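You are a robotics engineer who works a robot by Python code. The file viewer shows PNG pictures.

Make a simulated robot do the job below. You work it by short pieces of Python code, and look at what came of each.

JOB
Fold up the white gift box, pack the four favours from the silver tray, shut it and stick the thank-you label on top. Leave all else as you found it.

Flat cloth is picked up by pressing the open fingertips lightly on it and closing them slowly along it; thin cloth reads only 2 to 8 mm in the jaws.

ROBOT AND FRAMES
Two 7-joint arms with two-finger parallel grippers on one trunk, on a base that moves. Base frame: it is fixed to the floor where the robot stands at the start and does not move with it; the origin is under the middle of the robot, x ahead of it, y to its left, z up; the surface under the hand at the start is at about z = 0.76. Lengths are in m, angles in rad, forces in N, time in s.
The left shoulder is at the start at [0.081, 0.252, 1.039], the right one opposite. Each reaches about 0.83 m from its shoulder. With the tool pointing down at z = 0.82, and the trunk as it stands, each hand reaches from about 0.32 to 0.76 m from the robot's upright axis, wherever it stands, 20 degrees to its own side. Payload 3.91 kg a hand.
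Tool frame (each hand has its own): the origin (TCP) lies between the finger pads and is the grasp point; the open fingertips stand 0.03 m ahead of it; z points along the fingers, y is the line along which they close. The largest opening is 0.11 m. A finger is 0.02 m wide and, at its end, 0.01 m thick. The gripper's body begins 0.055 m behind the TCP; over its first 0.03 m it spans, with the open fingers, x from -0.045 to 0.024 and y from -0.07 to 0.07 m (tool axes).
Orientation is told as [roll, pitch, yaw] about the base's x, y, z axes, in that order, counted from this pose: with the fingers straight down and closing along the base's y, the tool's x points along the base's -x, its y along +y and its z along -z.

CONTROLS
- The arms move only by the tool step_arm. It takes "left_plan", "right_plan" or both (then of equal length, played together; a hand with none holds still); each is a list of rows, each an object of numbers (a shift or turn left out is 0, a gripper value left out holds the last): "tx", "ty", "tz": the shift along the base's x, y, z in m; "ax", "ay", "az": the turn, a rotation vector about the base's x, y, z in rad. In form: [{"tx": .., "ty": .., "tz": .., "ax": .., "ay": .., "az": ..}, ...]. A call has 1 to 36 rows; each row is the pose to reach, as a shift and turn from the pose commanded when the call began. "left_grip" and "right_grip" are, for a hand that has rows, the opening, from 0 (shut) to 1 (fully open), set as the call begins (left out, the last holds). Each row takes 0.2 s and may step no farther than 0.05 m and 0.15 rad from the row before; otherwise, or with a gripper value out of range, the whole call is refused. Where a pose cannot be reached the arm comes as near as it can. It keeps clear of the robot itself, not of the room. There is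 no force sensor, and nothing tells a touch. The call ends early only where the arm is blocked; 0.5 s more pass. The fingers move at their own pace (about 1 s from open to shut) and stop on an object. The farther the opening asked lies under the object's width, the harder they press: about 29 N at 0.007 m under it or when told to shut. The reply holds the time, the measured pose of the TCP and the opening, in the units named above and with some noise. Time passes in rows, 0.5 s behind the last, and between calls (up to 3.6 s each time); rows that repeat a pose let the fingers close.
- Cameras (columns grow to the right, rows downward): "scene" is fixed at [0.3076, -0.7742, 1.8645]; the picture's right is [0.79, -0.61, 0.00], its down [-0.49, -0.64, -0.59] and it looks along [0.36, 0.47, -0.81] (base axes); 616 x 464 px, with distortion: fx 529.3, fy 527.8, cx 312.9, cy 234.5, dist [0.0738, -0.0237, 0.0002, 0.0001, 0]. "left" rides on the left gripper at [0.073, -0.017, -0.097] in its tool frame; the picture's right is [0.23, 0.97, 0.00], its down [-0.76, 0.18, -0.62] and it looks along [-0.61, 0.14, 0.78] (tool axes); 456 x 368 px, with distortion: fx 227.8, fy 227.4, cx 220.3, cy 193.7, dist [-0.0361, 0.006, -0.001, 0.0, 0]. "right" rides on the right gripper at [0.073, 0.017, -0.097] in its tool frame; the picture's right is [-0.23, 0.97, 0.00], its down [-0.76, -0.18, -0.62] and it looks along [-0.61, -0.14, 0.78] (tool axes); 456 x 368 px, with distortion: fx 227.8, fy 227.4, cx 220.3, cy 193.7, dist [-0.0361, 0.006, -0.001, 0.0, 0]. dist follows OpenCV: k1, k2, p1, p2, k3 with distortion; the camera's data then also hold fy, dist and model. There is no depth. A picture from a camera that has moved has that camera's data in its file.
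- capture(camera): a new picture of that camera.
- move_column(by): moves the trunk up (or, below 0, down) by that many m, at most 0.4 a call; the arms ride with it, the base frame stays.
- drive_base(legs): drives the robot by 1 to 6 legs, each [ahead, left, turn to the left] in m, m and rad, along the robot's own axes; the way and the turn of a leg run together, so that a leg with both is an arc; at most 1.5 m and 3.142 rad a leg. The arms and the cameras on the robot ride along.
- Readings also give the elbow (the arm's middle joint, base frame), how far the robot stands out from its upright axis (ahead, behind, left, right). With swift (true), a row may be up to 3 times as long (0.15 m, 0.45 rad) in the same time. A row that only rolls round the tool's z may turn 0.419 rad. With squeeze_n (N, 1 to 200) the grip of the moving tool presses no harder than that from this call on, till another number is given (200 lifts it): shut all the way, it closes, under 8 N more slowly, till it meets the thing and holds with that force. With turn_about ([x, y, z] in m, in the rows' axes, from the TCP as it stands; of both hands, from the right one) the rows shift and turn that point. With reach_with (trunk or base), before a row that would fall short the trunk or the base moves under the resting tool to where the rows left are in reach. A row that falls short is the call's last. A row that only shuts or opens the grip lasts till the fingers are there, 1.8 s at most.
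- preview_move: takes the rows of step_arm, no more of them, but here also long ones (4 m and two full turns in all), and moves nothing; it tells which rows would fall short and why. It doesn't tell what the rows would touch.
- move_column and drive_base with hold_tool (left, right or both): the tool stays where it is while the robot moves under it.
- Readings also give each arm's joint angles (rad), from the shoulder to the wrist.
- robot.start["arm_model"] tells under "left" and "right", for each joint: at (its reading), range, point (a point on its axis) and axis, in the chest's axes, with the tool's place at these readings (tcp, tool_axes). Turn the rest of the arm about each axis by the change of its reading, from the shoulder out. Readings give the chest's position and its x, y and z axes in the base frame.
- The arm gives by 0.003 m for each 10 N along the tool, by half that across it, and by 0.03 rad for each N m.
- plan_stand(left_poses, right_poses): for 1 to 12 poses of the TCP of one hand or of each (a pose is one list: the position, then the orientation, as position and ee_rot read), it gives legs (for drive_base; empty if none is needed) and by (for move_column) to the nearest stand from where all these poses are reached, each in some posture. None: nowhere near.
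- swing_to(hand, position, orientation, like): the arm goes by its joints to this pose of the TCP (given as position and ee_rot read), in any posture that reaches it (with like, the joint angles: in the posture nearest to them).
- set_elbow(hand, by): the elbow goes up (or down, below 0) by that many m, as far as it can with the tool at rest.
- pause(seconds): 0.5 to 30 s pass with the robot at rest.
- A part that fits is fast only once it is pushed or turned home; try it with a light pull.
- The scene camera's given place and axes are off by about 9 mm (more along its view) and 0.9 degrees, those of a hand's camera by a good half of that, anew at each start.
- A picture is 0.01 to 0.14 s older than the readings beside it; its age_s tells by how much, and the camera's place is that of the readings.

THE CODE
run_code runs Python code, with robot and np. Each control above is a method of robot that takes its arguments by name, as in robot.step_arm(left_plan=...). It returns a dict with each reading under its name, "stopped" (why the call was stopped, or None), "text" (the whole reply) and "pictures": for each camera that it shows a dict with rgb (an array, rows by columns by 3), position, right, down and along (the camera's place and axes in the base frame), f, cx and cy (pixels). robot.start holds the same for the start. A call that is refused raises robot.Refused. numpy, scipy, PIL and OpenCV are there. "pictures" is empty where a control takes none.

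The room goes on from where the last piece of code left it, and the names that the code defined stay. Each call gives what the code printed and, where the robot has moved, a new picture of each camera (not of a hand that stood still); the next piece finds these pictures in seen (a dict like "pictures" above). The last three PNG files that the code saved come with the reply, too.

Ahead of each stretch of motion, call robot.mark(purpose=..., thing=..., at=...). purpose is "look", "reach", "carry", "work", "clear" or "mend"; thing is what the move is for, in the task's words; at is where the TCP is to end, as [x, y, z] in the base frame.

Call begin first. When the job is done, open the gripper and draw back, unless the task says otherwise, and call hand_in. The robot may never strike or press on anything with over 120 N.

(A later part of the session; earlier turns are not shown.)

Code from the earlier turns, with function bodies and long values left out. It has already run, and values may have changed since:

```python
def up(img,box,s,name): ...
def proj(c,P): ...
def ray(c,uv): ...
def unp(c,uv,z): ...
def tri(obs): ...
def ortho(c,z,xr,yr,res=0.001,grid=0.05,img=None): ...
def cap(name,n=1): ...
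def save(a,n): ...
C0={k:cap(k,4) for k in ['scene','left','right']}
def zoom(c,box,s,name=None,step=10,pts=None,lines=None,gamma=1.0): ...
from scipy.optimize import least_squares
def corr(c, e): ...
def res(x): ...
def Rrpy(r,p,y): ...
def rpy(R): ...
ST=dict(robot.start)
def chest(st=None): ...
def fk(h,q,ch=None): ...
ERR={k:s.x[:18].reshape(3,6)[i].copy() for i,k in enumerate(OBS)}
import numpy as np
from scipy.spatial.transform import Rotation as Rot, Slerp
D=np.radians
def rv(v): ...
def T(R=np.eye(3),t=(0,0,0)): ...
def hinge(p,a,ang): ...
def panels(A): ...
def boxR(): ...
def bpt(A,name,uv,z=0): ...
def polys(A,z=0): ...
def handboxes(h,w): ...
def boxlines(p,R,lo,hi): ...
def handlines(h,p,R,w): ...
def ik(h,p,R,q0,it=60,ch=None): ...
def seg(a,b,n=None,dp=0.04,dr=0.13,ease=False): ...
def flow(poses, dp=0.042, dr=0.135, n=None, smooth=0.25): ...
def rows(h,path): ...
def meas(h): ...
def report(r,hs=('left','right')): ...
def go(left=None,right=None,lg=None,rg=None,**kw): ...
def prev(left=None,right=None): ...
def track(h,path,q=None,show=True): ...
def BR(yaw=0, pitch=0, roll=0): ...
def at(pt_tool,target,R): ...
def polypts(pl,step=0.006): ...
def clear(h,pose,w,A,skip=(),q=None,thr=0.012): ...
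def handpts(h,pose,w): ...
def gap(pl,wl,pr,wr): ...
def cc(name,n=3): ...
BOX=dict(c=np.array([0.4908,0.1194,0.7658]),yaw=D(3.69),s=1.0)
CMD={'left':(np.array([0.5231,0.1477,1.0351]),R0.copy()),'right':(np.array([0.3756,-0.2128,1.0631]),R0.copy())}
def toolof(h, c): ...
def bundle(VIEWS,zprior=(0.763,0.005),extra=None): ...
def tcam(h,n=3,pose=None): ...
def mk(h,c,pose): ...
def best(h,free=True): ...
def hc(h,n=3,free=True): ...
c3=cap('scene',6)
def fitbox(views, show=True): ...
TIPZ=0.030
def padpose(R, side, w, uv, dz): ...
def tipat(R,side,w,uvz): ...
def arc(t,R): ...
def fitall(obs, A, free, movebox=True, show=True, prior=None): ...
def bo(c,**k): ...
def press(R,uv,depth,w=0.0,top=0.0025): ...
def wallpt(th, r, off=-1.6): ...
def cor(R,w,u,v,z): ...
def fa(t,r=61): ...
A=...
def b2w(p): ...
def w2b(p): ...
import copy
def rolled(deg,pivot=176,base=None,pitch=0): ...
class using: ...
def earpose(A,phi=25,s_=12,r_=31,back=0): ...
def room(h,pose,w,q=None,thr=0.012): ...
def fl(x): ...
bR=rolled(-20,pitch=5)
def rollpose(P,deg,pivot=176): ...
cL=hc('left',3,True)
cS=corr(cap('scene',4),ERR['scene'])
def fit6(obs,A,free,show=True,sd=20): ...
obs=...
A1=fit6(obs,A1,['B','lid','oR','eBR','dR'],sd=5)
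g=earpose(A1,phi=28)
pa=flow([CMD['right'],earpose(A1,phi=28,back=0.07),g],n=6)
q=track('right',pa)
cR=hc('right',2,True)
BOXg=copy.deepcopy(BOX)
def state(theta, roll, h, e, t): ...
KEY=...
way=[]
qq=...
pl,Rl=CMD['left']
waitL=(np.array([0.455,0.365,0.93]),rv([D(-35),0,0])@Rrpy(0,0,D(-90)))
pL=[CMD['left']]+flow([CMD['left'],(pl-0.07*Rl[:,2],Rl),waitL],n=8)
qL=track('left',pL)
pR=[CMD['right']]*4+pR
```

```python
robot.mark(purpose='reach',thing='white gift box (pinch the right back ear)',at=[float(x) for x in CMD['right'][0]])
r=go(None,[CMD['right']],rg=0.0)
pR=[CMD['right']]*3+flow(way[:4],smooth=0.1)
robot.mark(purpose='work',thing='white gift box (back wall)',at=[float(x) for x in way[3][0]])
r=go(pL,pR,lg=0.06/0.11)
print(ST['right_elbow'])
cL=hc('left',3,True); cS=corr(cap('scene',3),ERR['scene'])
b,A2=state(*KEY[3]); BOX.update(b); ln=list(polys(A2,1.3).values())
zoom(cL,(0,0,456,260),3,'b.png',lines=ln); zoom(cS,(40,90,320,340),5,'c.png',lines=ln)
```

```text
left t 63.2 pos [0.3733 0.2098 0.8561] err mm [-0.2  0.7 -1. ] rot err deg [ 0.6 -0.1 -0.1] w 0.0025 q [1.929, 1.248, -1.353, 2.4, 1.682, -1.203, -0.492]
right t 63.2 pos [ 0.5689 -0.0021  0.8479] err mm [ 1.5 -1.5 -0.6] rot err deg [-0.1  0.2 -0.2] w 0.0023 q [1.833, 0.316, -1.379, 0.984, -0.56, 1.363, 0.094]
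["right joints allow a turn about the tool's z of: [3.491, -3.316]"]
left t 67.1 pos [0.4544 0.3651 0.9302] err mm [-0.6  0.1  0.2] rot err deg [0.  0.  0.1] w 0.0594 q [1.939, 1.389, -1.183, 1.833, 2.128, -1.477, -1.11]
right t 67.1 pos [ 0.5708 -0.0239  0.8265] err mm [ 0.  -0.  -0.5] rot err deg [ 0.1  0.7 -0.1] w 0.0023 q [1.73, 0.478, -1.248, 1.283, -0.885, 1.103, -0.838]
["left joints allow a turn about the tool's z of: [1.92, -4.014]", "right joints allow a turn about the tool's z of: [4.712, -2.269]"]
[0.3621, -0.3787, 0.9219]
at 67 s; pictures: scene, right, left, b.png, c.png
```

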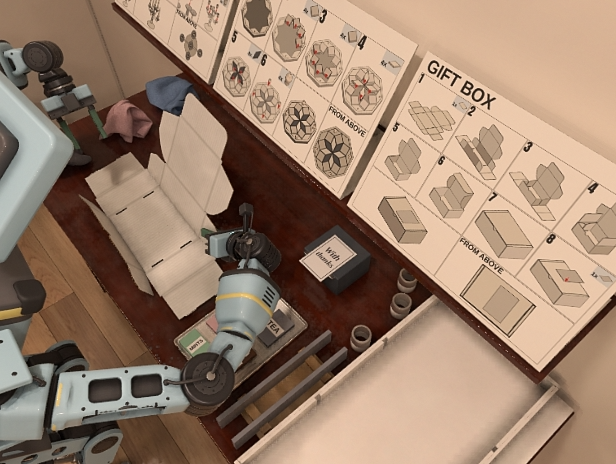

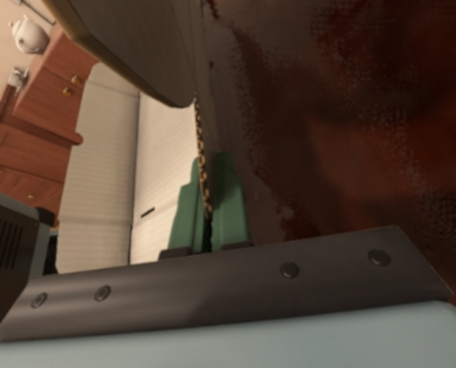

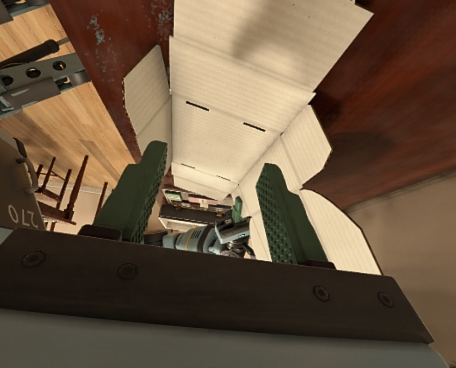

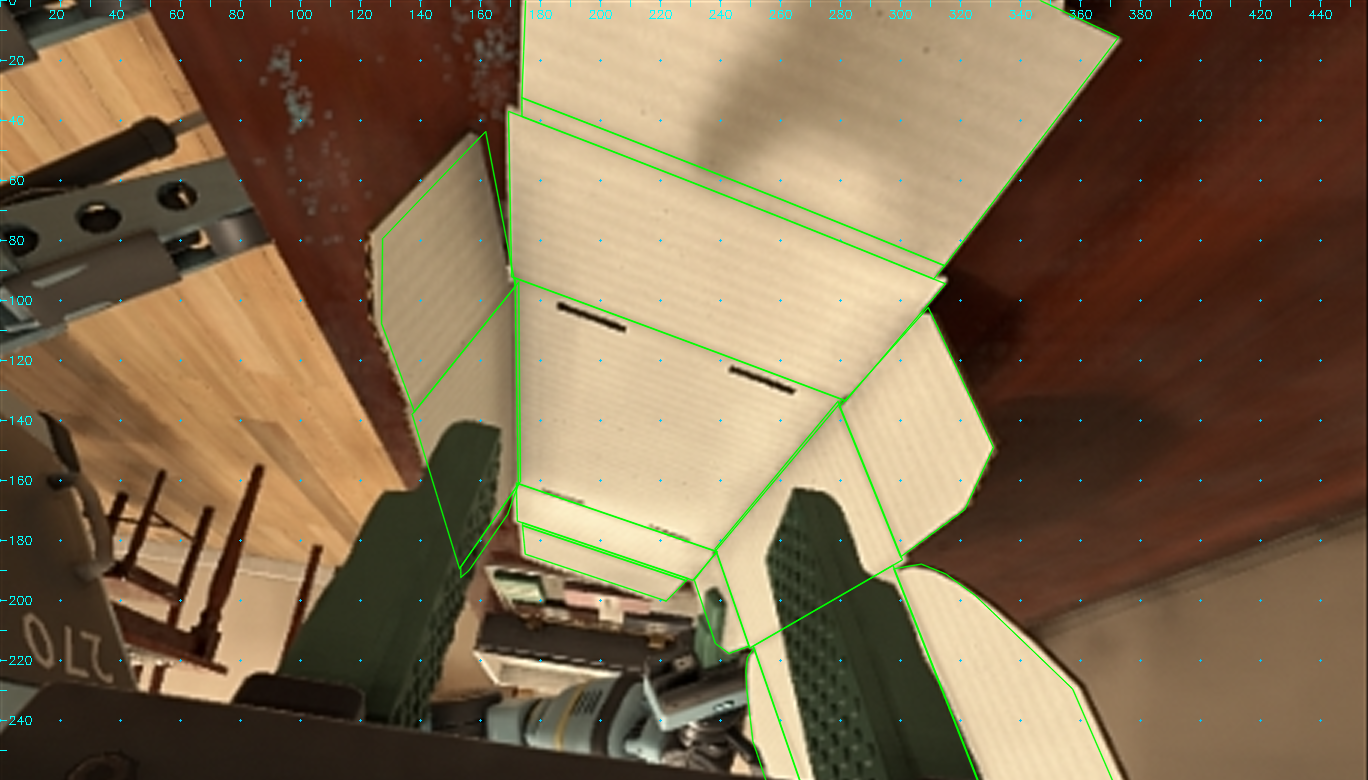

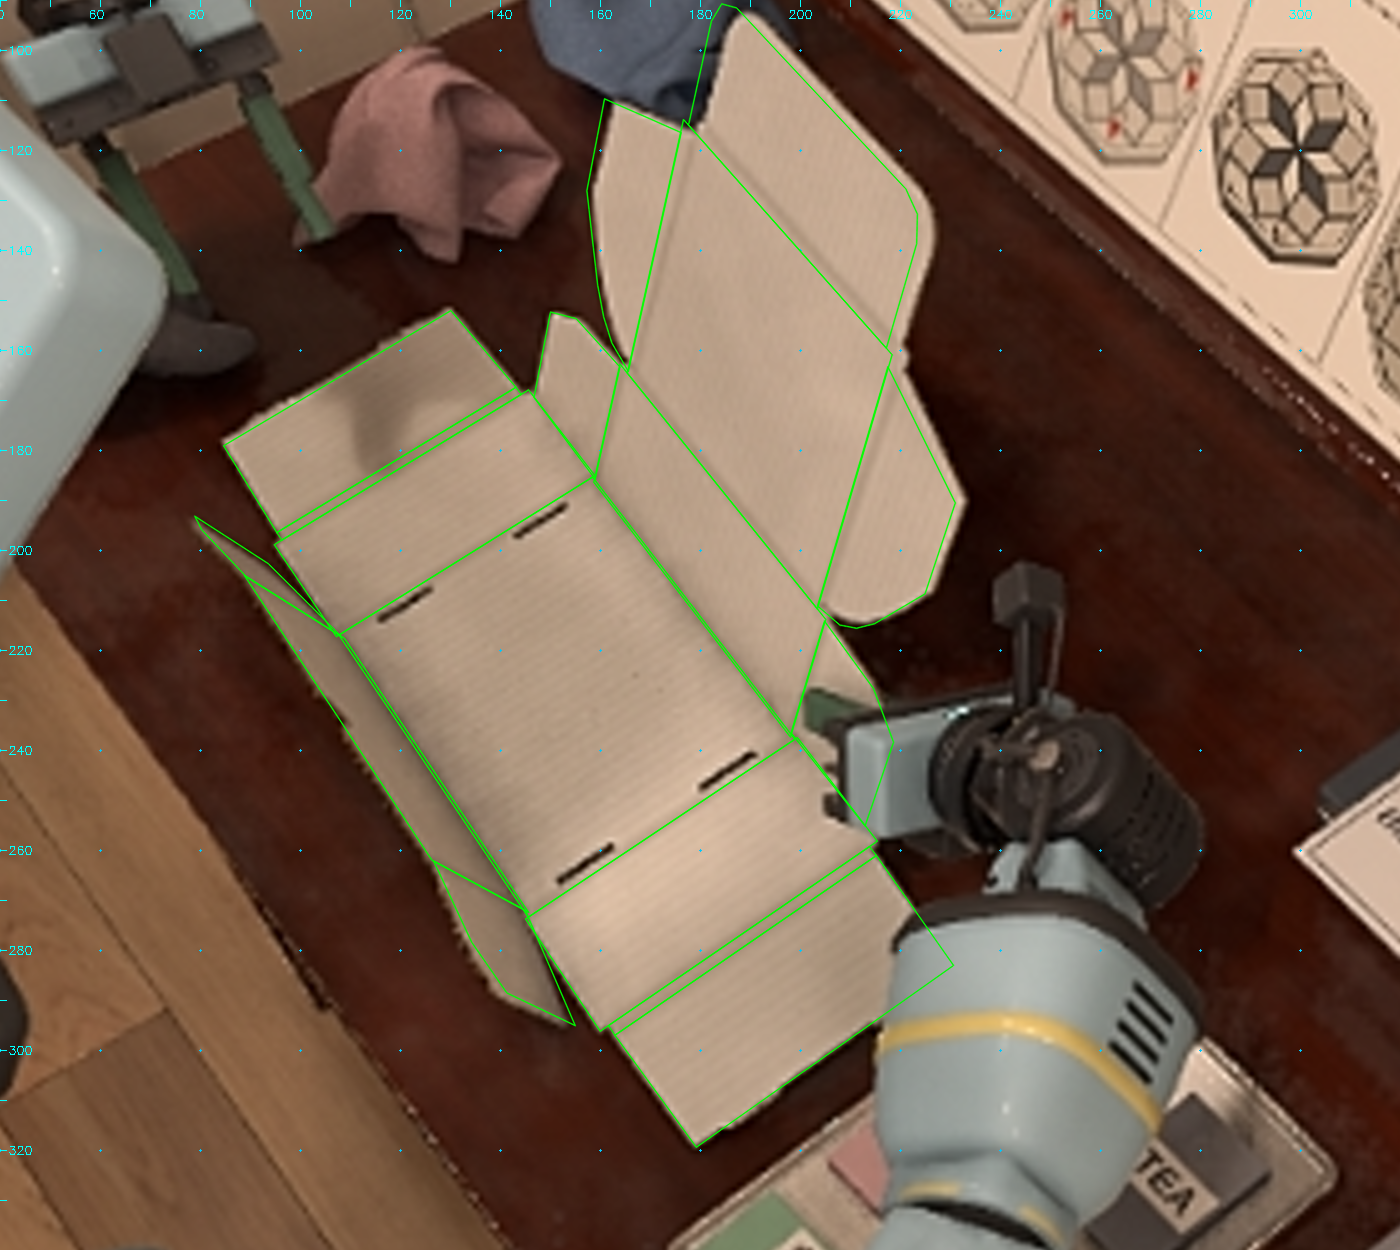

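```python
pR=flow(way[3:],smooth=0.1)
robot.mark(purpose='work',thing='white gift box (over-fold the back wall)',at=[float(x) for x in way[-1][0]])
r=go(None,pR)
print(ST['right_elbow'])
cL=hc('left',3,True); cS=corr(cap('scene',3),ERR['scene'])
b,A2=state(*KEY[-1]); BOX.update(b); ln=list(polys(A2,1.3).values())
zoom(cL,(0,0,456,260),3,'b.png',lines=ln); zoom(cS,(0,110,280,360),5,'c.png',lines=ln)
```

```text
left t 70.1 pos [0.4543 0.3649 0.9302] err mm [-0.7 -0.1  0.2] rot err deg [0.  0.  0.1] w 0.0594 q [1.997, 1.393, -1.248, 1.833, 2.136, -1.468, -1.115]
right t 70.1 pos [ 0.5285 -0.0179  0.8134] err mm [ 1.3 -1.   4.4] rot err deg [ 0.3  0.9 -0.1] w 0.0028 q [1.766, 0.609, -1.344, 1.768, -1.557, 0.864, -1.6]
["right joints allow a turn about the tool's z of: [4.538, -1.396]"]
[0.3509, -0.4168, 0.937]
at 70 s; pictures: scene, right, b.png, c.png
```

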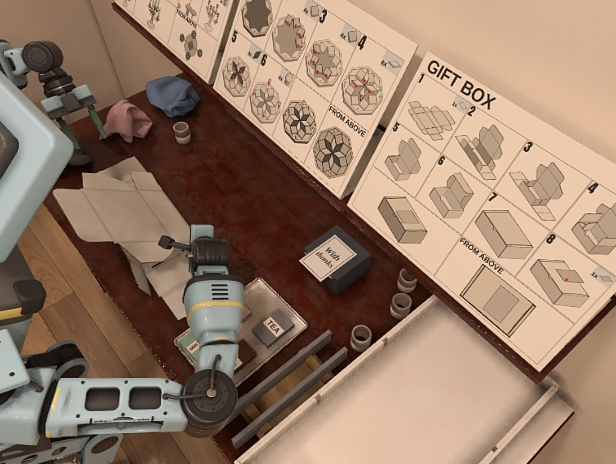

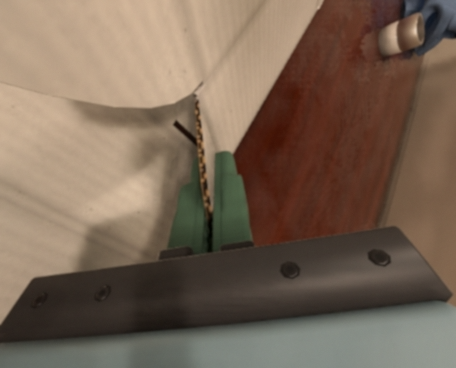

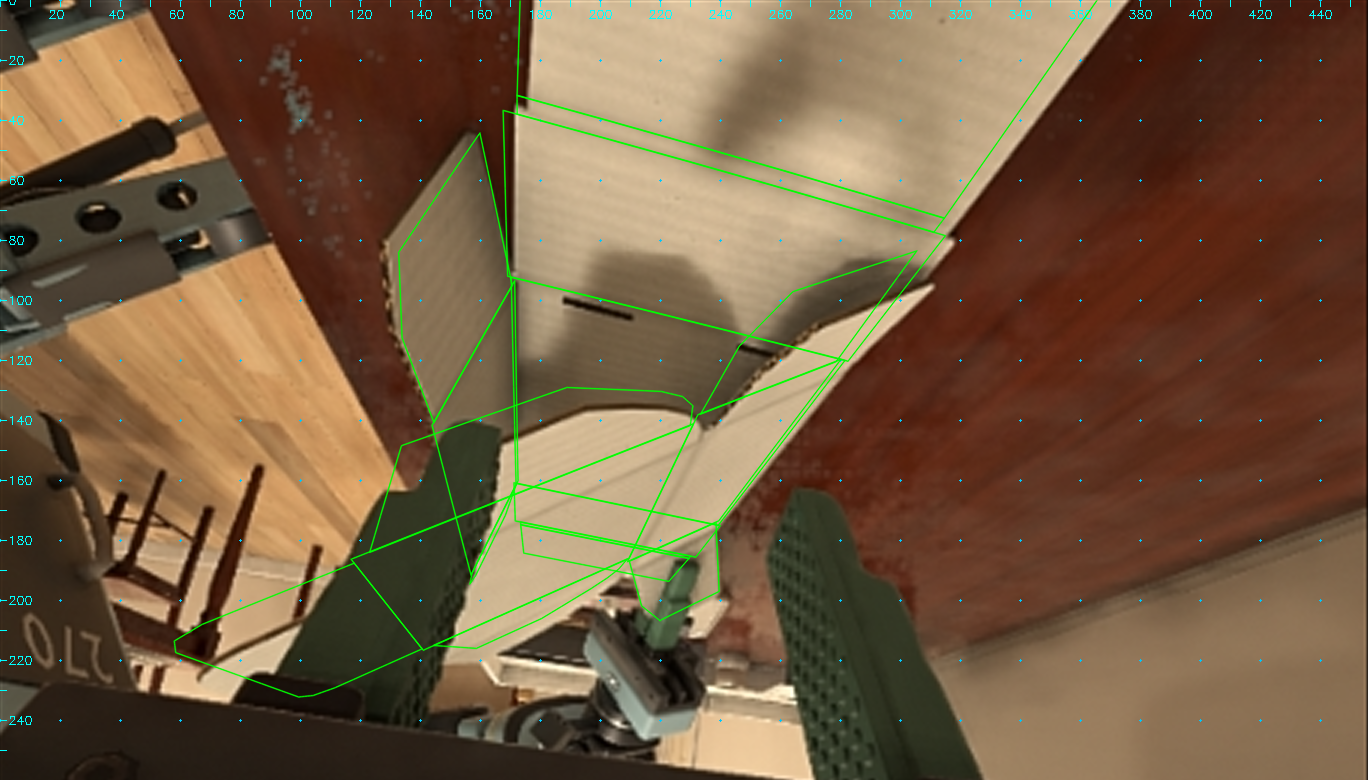

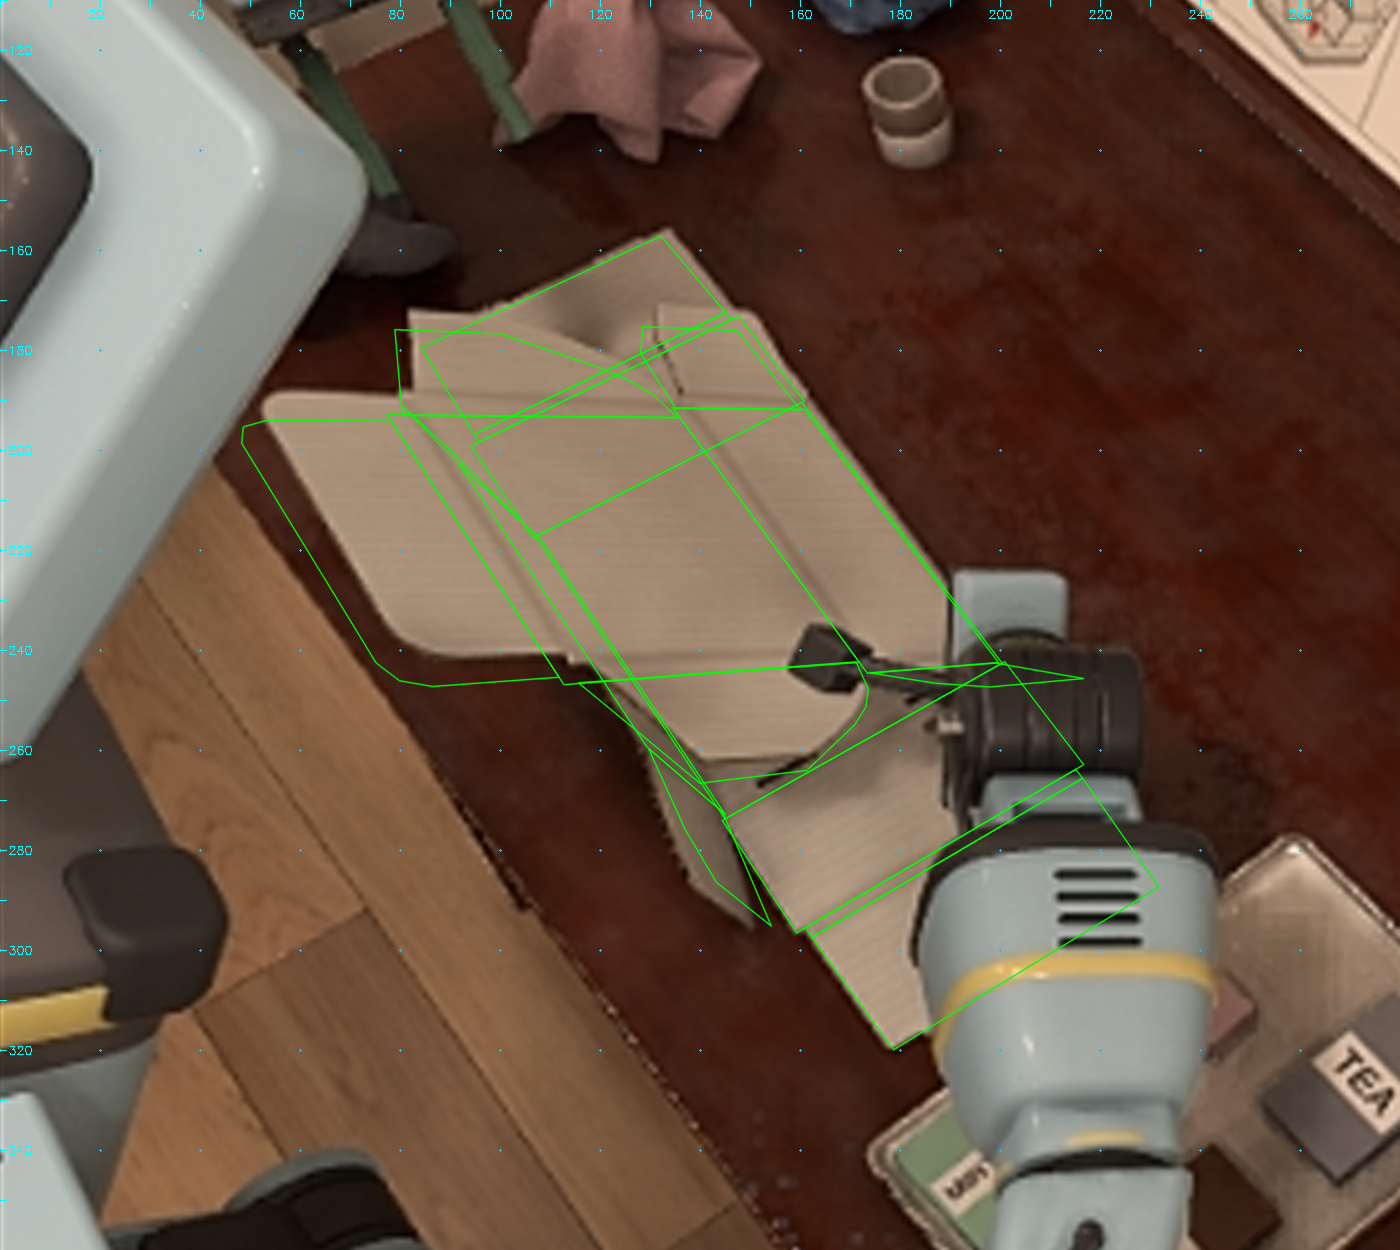

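```python
obs=bo(cL,sLf0=(187.5,99.7),sLf1=(211,105.7),sLb0=(246,115.3))+[(cL,'oL',(77.5,185.8,1.3),(318,80.5)),(cL,'oL',(-77.5,185.8,1.3),(171.5,36.5)),(cL,'B',(155,97,0),(233.5,143)),(cL,'eBL',(80,176,0),(311,95)),(cL,'eBL',(136,176.7,0),(273,108.5)),(cL,'dL',(219,165.7,0),(196,136.5)),(cL,'eFL',(-136,176.7,0),(128,81)),(cL,'eFL',(-80,176,0),(156,44))]
obs+=[(cS,'iL',(70.5,267.3,1.3),(133.7,155.7)),(cS,'iR',(-70.5,-267.3,1.3),(179,319.7)),(cS,'oR',(-77.5,-185.8,1.3),(160,296)),(cS,'dL',(272.7,166.5,0),(81.8,172)),(cS,'dR',(272.7,-166.5,0),(141,262)),(cS,'lid',(305,-96,0),(113.5,242.5)),(cS,'eBL',(136,176.7,0),(132,171)),(cS,'eFR',(-80,-176,0),(150.5,295.5))]+bo(cS,sRf0=(151.5,267))
A3=fit6(obs,A2,['B','lid','eBL','eFL','eFR','F'],sd=10)
print(b2w((76,-104,0)),b2w((76,104,0)),b2w((-76,-104,0)),b2w((-76,104,0)))
tip=meas('right'); Mb=panels(A3)['B'][0]; t=w2b(tip[0]+tip[1]@[0,0,TIPZ]); print('tip in wall frame',np.round(np.linalg.inv(Mb)@np.r_[t,1],1)); print(np.round((boxR()@BOX['tilt']@Mb[:3,:3]).T@tip[1],2))
print(fk('right',ST['right_joint angles'])[0],CMD['right'][0])
```

```text
c [0.4771 0.1192 0.7642] rpy [-0.2 -1.5 -0.5] {'B': 143.0, 'lid': -3.2, 'eBL': -7.8, 'eFL': -13.6, 'eFR': -13.5, 'F': 77.3} res [ 0.4  0.6  0.   0.5 -0.1 -0.  -0.4  0.1  0.1  0.7 -0.8  1.1  1.8 -0.8
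 -0.1  0.1 -0.4 -0.6  0.2  0.3  0.1 -1.3  0.   0.8 -0.6  0.1 -0.6  0.3
 -0.6 -0.5  0.4  0.7  0.5 -0.9 -0.7  0.2  0.6  1.   0.2  0.1]
[0.55273099 0.01374558 0.76647112] [0.55466515 0.22333712 0.76581916] [0.39961662 0.01514644 0.7625761 ] [0.40155078 0.22473798 0.76192414]
tip in wall frame [ 108.7 -114.    -8.9    1. ]
[[ 0.89  0.   -0.46]
 [ 0.38  0.57  0.73]
 [ 0.26 -0.82  0.51]]
[ 0.52774215 -0.01849967  0.81299617] [ 0.52716641 -0.01690356  0.80902316]
at 70 s; pictures: none, as the robot has not moved
```

```python
KEY2=[(125,0,3,-25,1),(105,0,3,-16,1),(85,0,2,-12,1),(72,0,0.5,-12,1)]
w2=[CMD['right']]
for k in KEY2:
    b,A2=state(*k)
    with using(b): w2.append(earpose(A2,phi=28))
BOX.update(b); BOX['tilt']=np.eye(3); BOX['c'][2]=0.7619
pR=flow(w2,smooth=0.1); print(len(pR))
robot.mark(purpose='work',thing='white gift box (back wall to its rest)',at=[float(x) for x in w2[-1][0]])
r=go(None,pR)
out=earpose(A2,phi=28,back=0.08)
HL=BR(-90,0,-25); holdL=press(HL,(-5,35),0.006); hovL=(holdL[0]+[0,0,0.022],HL)
pL=flow([CMD['left'],(hovL[0]+[0,0.05,0.06],HL),hovL],n=9); qL=track('left',pL)
A2.update(B=72,eBL=-5,eFL=-13,eFR=-13,F=77)
print([fl(clear('left',P,0.06,A2,q=k,thr=0.012,skip=('base',))) for P,k in zip(pL,qL)])
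pR=[CMD['right']]+flow([CMD['right'],out],n=4)
robot.mark(purpose='clear',thing='white gift box (right back ear)',at=[float(x) for x in out[0]])
r=go(pL,pR,lg=0.0,rg=0.03/0.11)
cL=hc('left',3,True); cR=hc('right',3,True); cS=corr(cap('scene',3),ERR['scene'])
ln=list(polys(A2,1.3).values())
zoom(cR,(0,0,456,260),3,'a.png',lines=ln); zoom(cL,(0,0,456,260),3,'b.png',lines=ln); zoom(cS,(40,90,320,340),5,'c.png',lines=ln)
```

```text
12
left t 73.2 pos [0.4542 0.3651 0.9299] err mm [-0.8  0.1 -0.1] rot err deg [0.  0.  0.1] w 0.0594 q [1.993, 1.393, -1.25, 1.833, 2.135, -1.464, -1.119]
right t 73.2 pos [ 0.5748 -0.0232  0.8027] err mm [ 1.6 -0.2 -0.3] rot err deg [ 0.1 -0.1 -0.1] w 0.0026 q [1.702, 0.375, -1.223, 1.072, -0.846, 1.285, -1.182]
["right joints allow a turn about the tool's z of: [4.887, -1.92]"]
left ik worst 0.0 q [ 1.9   0.93 -1.44  2.04  1.61 -1.18 -0.51] elbow [0.298 0.501 0.988]
[[], [], [], [], [], [], [], [], []]
left t 75.6 pos [0.4625 0.1591 0.8095] err mm [-0.7 -0.2 -0.9] rot err deg [ 0.   0.1 -0.1] w 0.0001 q [1.906, 0.927, -1.442, 2.04, 1.613, -1.187, -0.508]
right t 75.6 pos [ 0.5989 -0.0931  0.834 ] err mm [-0.1 -1.   0.4] rot err deg [ 0.  -0.3 -0.1] w 0.0304 q [1.765, 0.447, -1.178, 0.979, -0.81, 1.454, -1.218]
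["left joints allow a turn about the tool's z of: [2.443, -3.491]", "right joints allow a turn about the tool's z of: [4.712, -1.92]"]
at 76 s; pictures: scene, right, left, a.png, b.png, c.png
```

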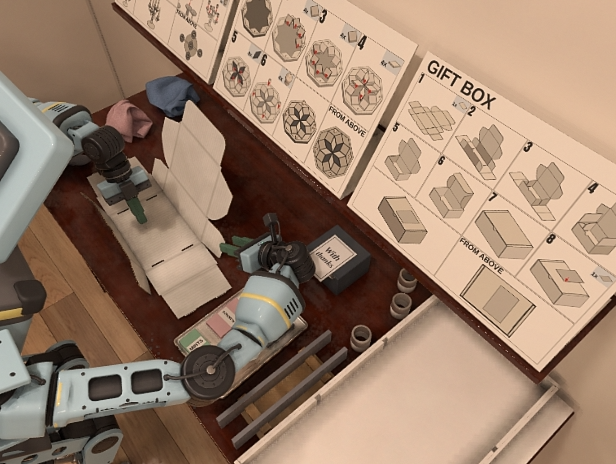

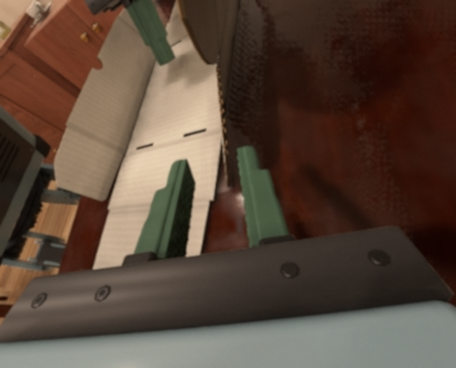

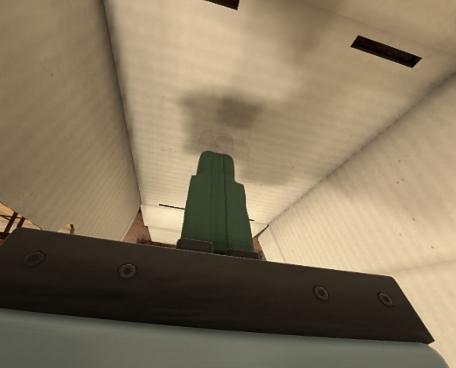

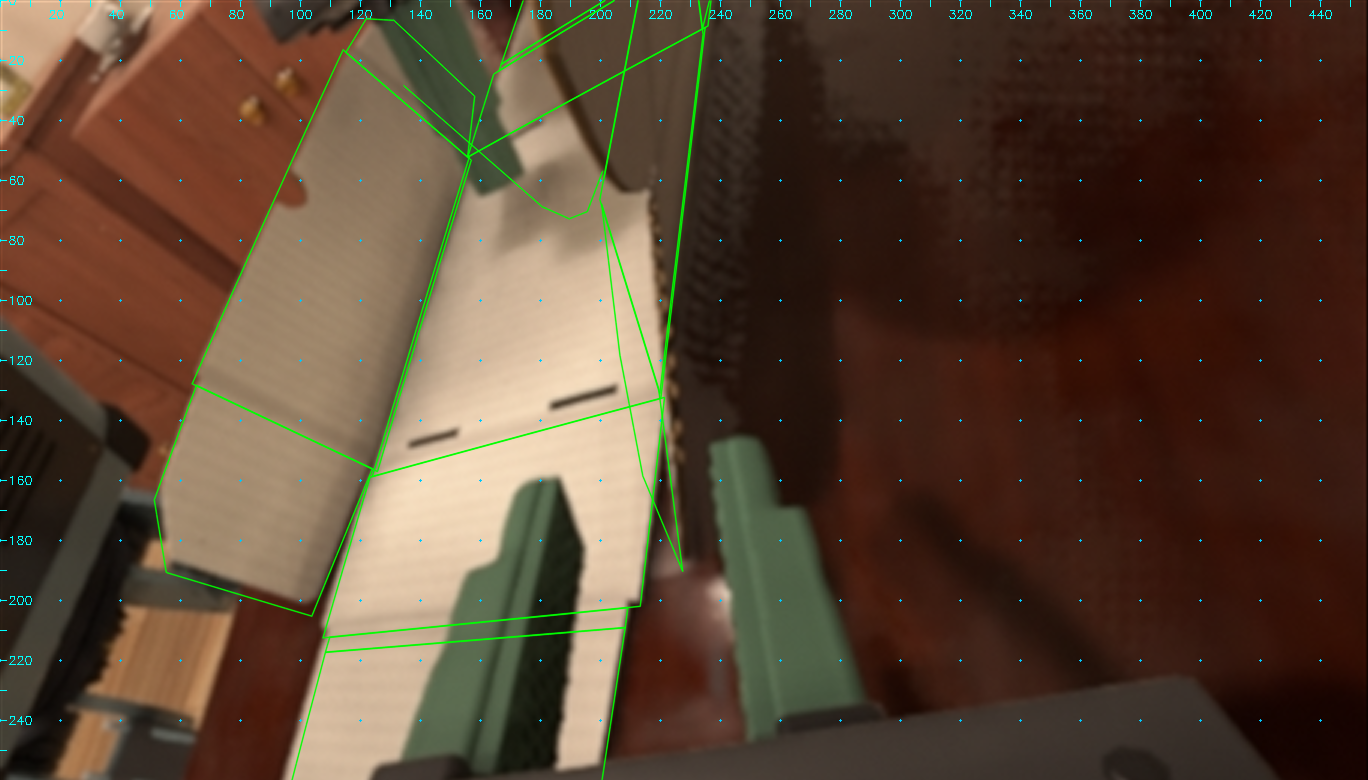

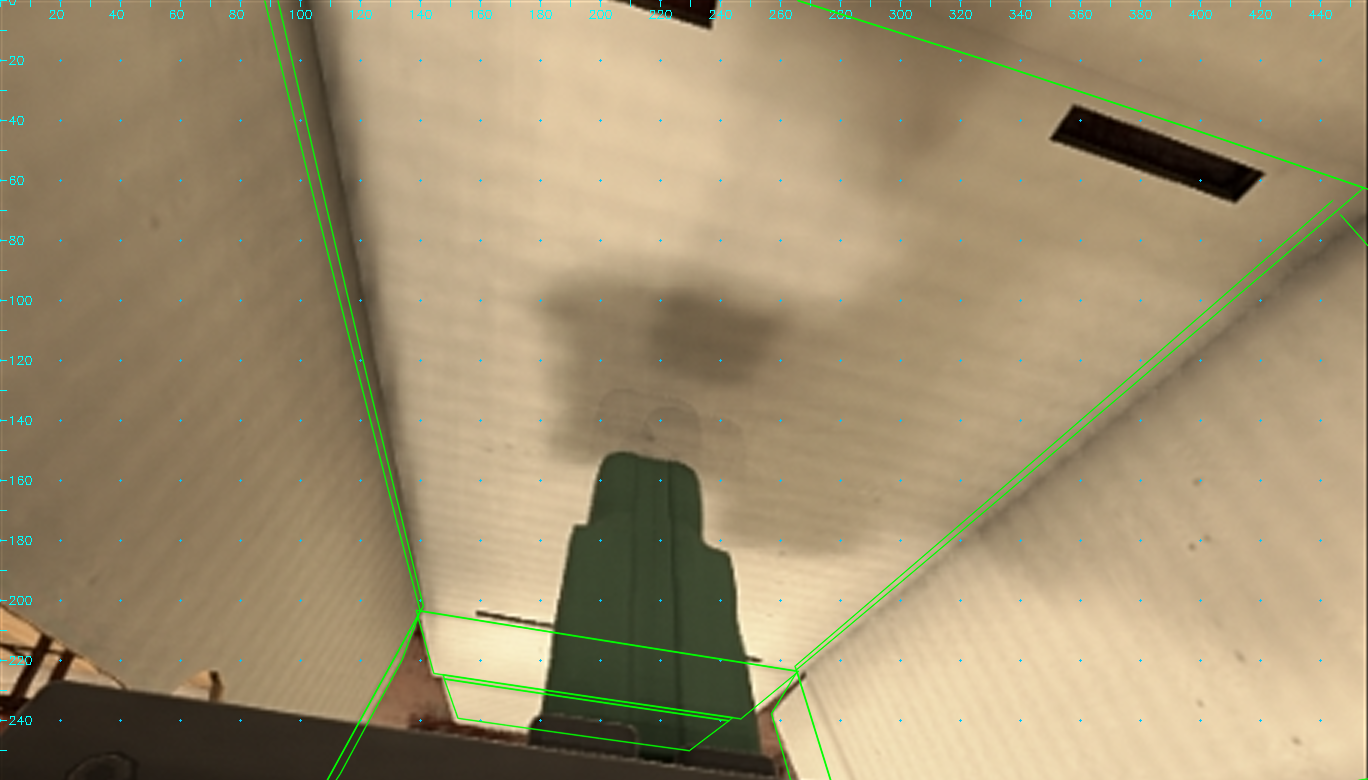

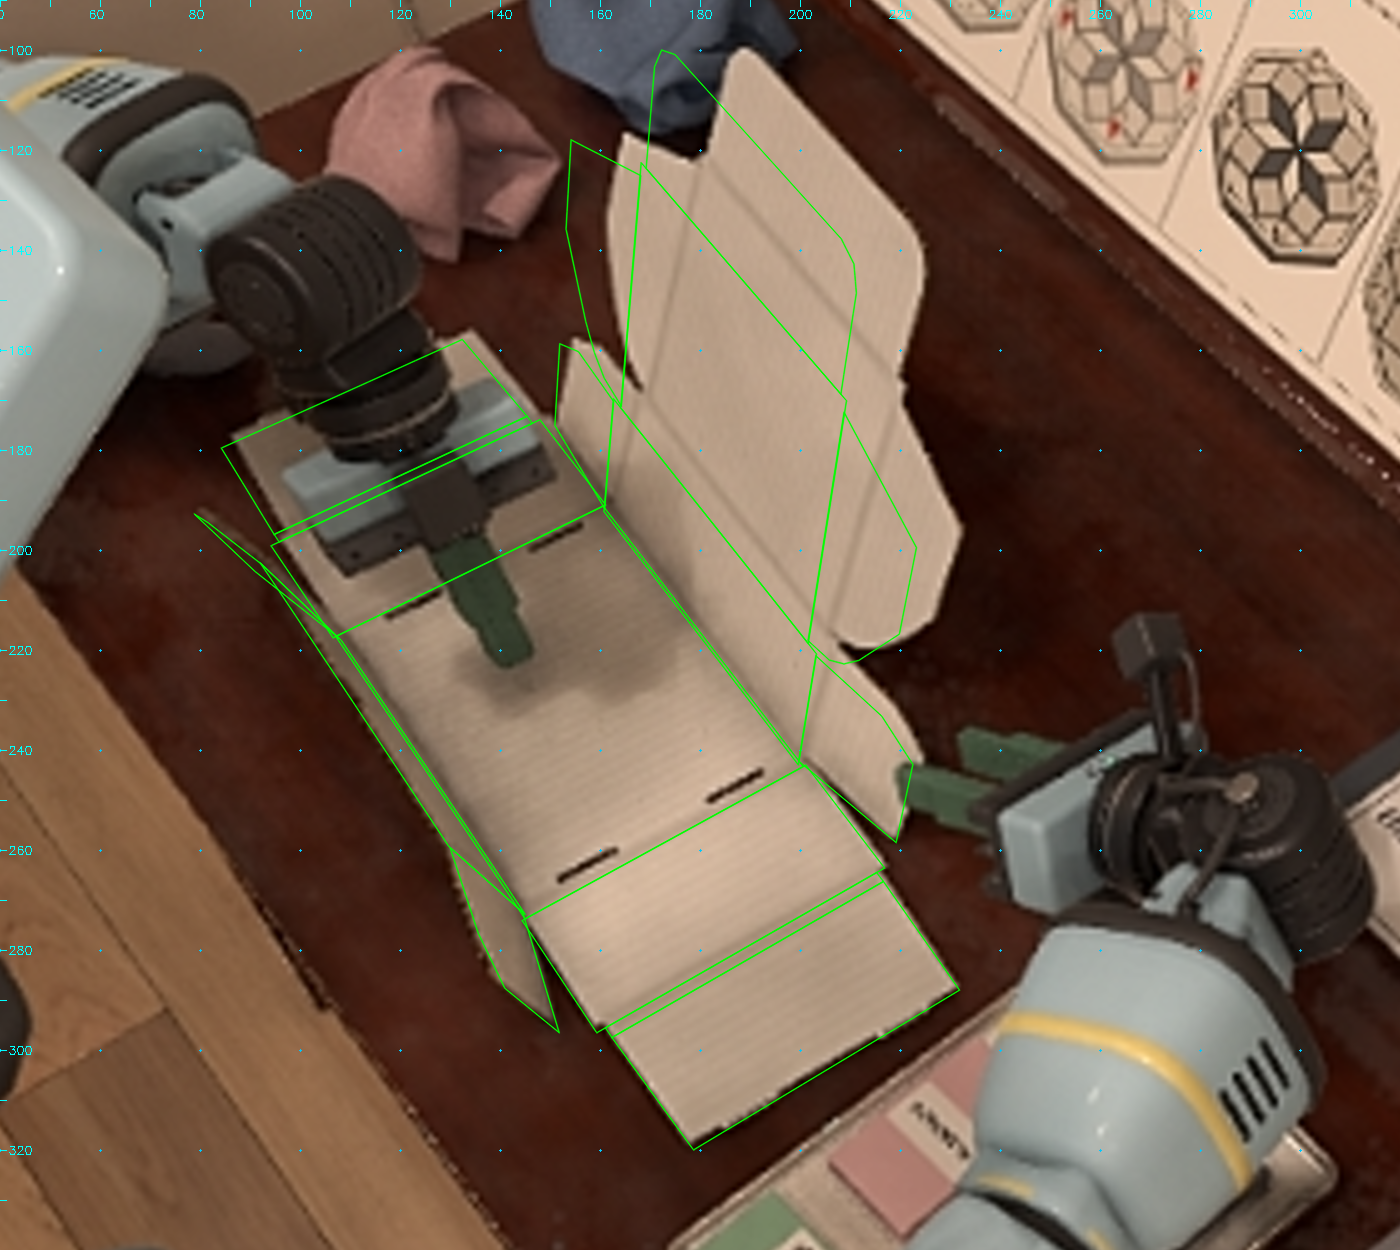

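```python
obs=bo(cS,sLf0=(117,213.5),sLf1=(128,208.3),sLb0=(146,200),sLb1=(156.5,194.7),sRf0=(151.5,266),sRf1=(163.5,259.7),sRb0=(181.3,250),sRb1=(192.5,244))
obs+=bo(cL,sLb0=(354,40.5),sLb1=(416.5,62.5),sRf0=(158.5,204),sRb1=(253.7,220))+bo(cR,sRf0=(136,148.3),sRf1=(152.7,144),sRb0=(183,135.3),sRb1=(205.7,129.3))
obs+=[(cS,'B',(155,97,0),(168.3,168.3)),(cS,'B',(155,-97,0),(207.7,218.5)),(cR,'B',(154,-100,1.3),(216.5,63.5)),(cS,'dL',(272.7,166.5,0),(164.7,116.3)),(cS,'dR',(272.7,-166.5,0),(232.7,195.3)),(cS,'dR',(219,-165.7,0),(226.5,214)),(cS,'lid',(305,-96,0),(221,166.5)),(cS,'eBL',(136,176.7,0),(154.7,157.7)),(cS,'eBR',(80,-176,0),(219.3,258.3)),(cS,'eBR',(136,-176.7,0),(224.7,242.3)),(cS,'eFR',(-80,-176,0),(151.7,296.3)),(cS,'eFL',(-136,176.7,0),(80,191.5)),(cR,'F',(-153.7,-105,1.3),(65,127)),(cR,'eFR',(-136,-176.7,1.3),(56.5,187)),(cR,'eFR',(-80,-176,1.3),(104,201)),(cR,'F',(-143.6,-1,1.3),(102,65))]
A=fitall(obs,A2,['B','lid','eBL','eBR','eFL','eFR','F'])
```

```text
box [0.4784 0.1234] -1.17 {'B': np.float64(64.0), 'lid': np.float64(1.8), 'eBL': np.float64(1.0), 'eBR': np.float64(-11.4), 'eFL': np.float64(-13.2), 'eFR': np.float64(-12.7), 'F': np.float64(75.5)} res [-0.2 -0.2  0.2 -0.4 -0.5 -0.2 -0.2 -0.  -0.6  0.  -0.7  0.1 -0.5  0.4
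 -0.4  0.4 -0.3  0.8 -0.9  0.8 -0.1 -1.4 -0.8 -1.3  0.6  0.1  0.6 -0.1
  0.5  0.5  0.3  0.5  1.8  0.9 -1.4 -1.9 -0.3 -4.9  1.  -0.5  0.   2.1
  0.3  0.9 -0.5  0.8 -0.  -0.5 -0.4  0.2  0.5  0.  -1.4 -1.1 -0.4 -0.4
  0.4 -2.6  0.4 -0.1  1.1  0.6 -0.6  2. ]
at 76 s; pictures: none, as the robot has not moved
```

```python
A.update(lid=1,eBL=0)
def earpush(name,e,Rt,s_=58,r_=24,A_=None,extra=0):
    a=dict(A_ or A); a[name]=e; sv=1 if name[2]=='L' else -1; su=1 if name[1]=='B' else -1
    M=panels(a)[name][0]; m=-(boxR()@BOX['tilt']@M[:3,2])
    P=bpt(a,name,(su*(76+r_),sv*(104.5+s_)))
    sup=max(-(m@Rt@np.array([x,y,0])) for x in(-.009,.009) for y in(-.009,.009))
    return at((0,0,TIPZ),P+m*(sup+0.0013+extra),Rt),a
RW=BR(0,0,38); RW0=BR(0,0,48)
ks=[(-11,RW0,62,36,0.010),(10,RW0,60,32,0),(35,BR(0,0,43),58,27,0),(60,RW,58,22,0),(85,RW,58,20,0),(110,RW,58,20,0),(135,BR(0,-6,35),58,20,0),(157,BR(0,-10,32),58,22,0)]
sw=[earpush('eBR',e,Rt,s_,r_,extra=x) for e,Rt,s_,r_,x in ks]
p0,Rc=CMD['right']; st=sw[0][0]
mid=(st[0]-0.055*RW0[:,2]+[0.008,0,0],rv(Rot.from_matrix(RW0@Rc.T).as_rotvec()*0.8)@Rc)
pA=flow([CMD['right'],(p0-0.012*Rc[:,2]+[0,0,0.01],rv(Rot.from_matrix(RW0@Rc.T).as_rotvec()*0.2)@Rc),mid,st]); qA=track('right',pA); print(len(pA))
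for i,(P,k) in enumerate(zip(pA,qA)):
    o=fl(clear('right',P,0.0 if i>1 else 0.03,A,q=k,thr=0.008))+room('right',P,0,k)
    if o: print(i,o)
holdL=press(HL,(-5,35),0.006); qq=qA[-1]
for (P,a),k in zip(sw,ks):
    qq,er=ik('right',*P,qq); print(k[0],np.round(w2b(P[0]+P[1]@[0,0,TIPZ])),round(er,4),gap(holdL,0,P,0),fl(clear('right',P,0,a,q=qq,thr=0.006)),room('right',P,0,qq,thr=0.008))
```

```text
right ik worst 0.0 q [ 1.68  0.53 -1.14  1.41 -1.36  1.09 -2.49] elbow [ 0.353 -0.398  0.912]
15
11 [('tray', 'hand', 10)]
12 [('eBR', 'f+', 1.6), ('eBR', 'f-', 5.0), ('tray', 'hand', 1)]
13 [('eBR', 'f+', 0.0), ('eBR', 'f-', 4.2), ('eBR', 'g+', 1.8), ('tray', 'hand', 0)]
14 [('eBR', 'f+', 0.7), ('eBR', 'f-', 3.6), ('eBR', 'g+', 0.0), ('eBR', 'g-', 5.7), ('tray', 'hand', 3)]
-11 [ 121. -161.   18.] 0.0 199.3 [('eBR', 'f+', 1.1), ('eBR', 'f-', 4.0), ('eBR', 'g+', 0.0), ('eBR', 'g-', 5.8)] [('tray', 'hand', 3)]
10 [  92. -166.   28.] 0.0 194.7 [('eBR', 'f+', 0.0), ('eBR', 'f-', 2.6), ('eBR', 'g+', 0.0)] [('tray', 'hand', 6)]
35 [  68. -160.   34.] 0.0 185.1 [('eBR', 'f+', 1.0), ('eBR', 'g+', 1.9)] []
60 [  46. -144.   39.] 0.0 165.3 [('eBR', 'f+', 1.5), ('eBR', 'g+', 5.4)] []
85 [  34. -119.   43.] 0.0 139.7 [('eBR', 'f+', 1.3)] []
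110 [ 33. -94.  43.] 0.0 116.8 [('eBR', 'f+', 1.6)] []
135 [ 42. -70.  39.] 0.0 95.7 [('eBR', 'f+', 1.7), ('eBR', 'f-', 4.6)] []
157 [ 58. -55.  33.] 0.0 72.7 [('eBR', 'f+', 1.0), ('eBR', 'f-', 2.0)] []
at 76 s; pictures: none, as the robot has not moved
```

```python
zoom(C0['right'],(125,60,275,220),8.5,'a.png',gamma=0.8,step=5)
zoom(c3,(170,270,320,405),9,'b.png',gamma=0.8,step=5)
zoom(cS,(170,270,320,405),9,'c.png',gamma=0.8,step=5)
```

```text
at 76 s; pictures: a.png, b.png, c.png
```

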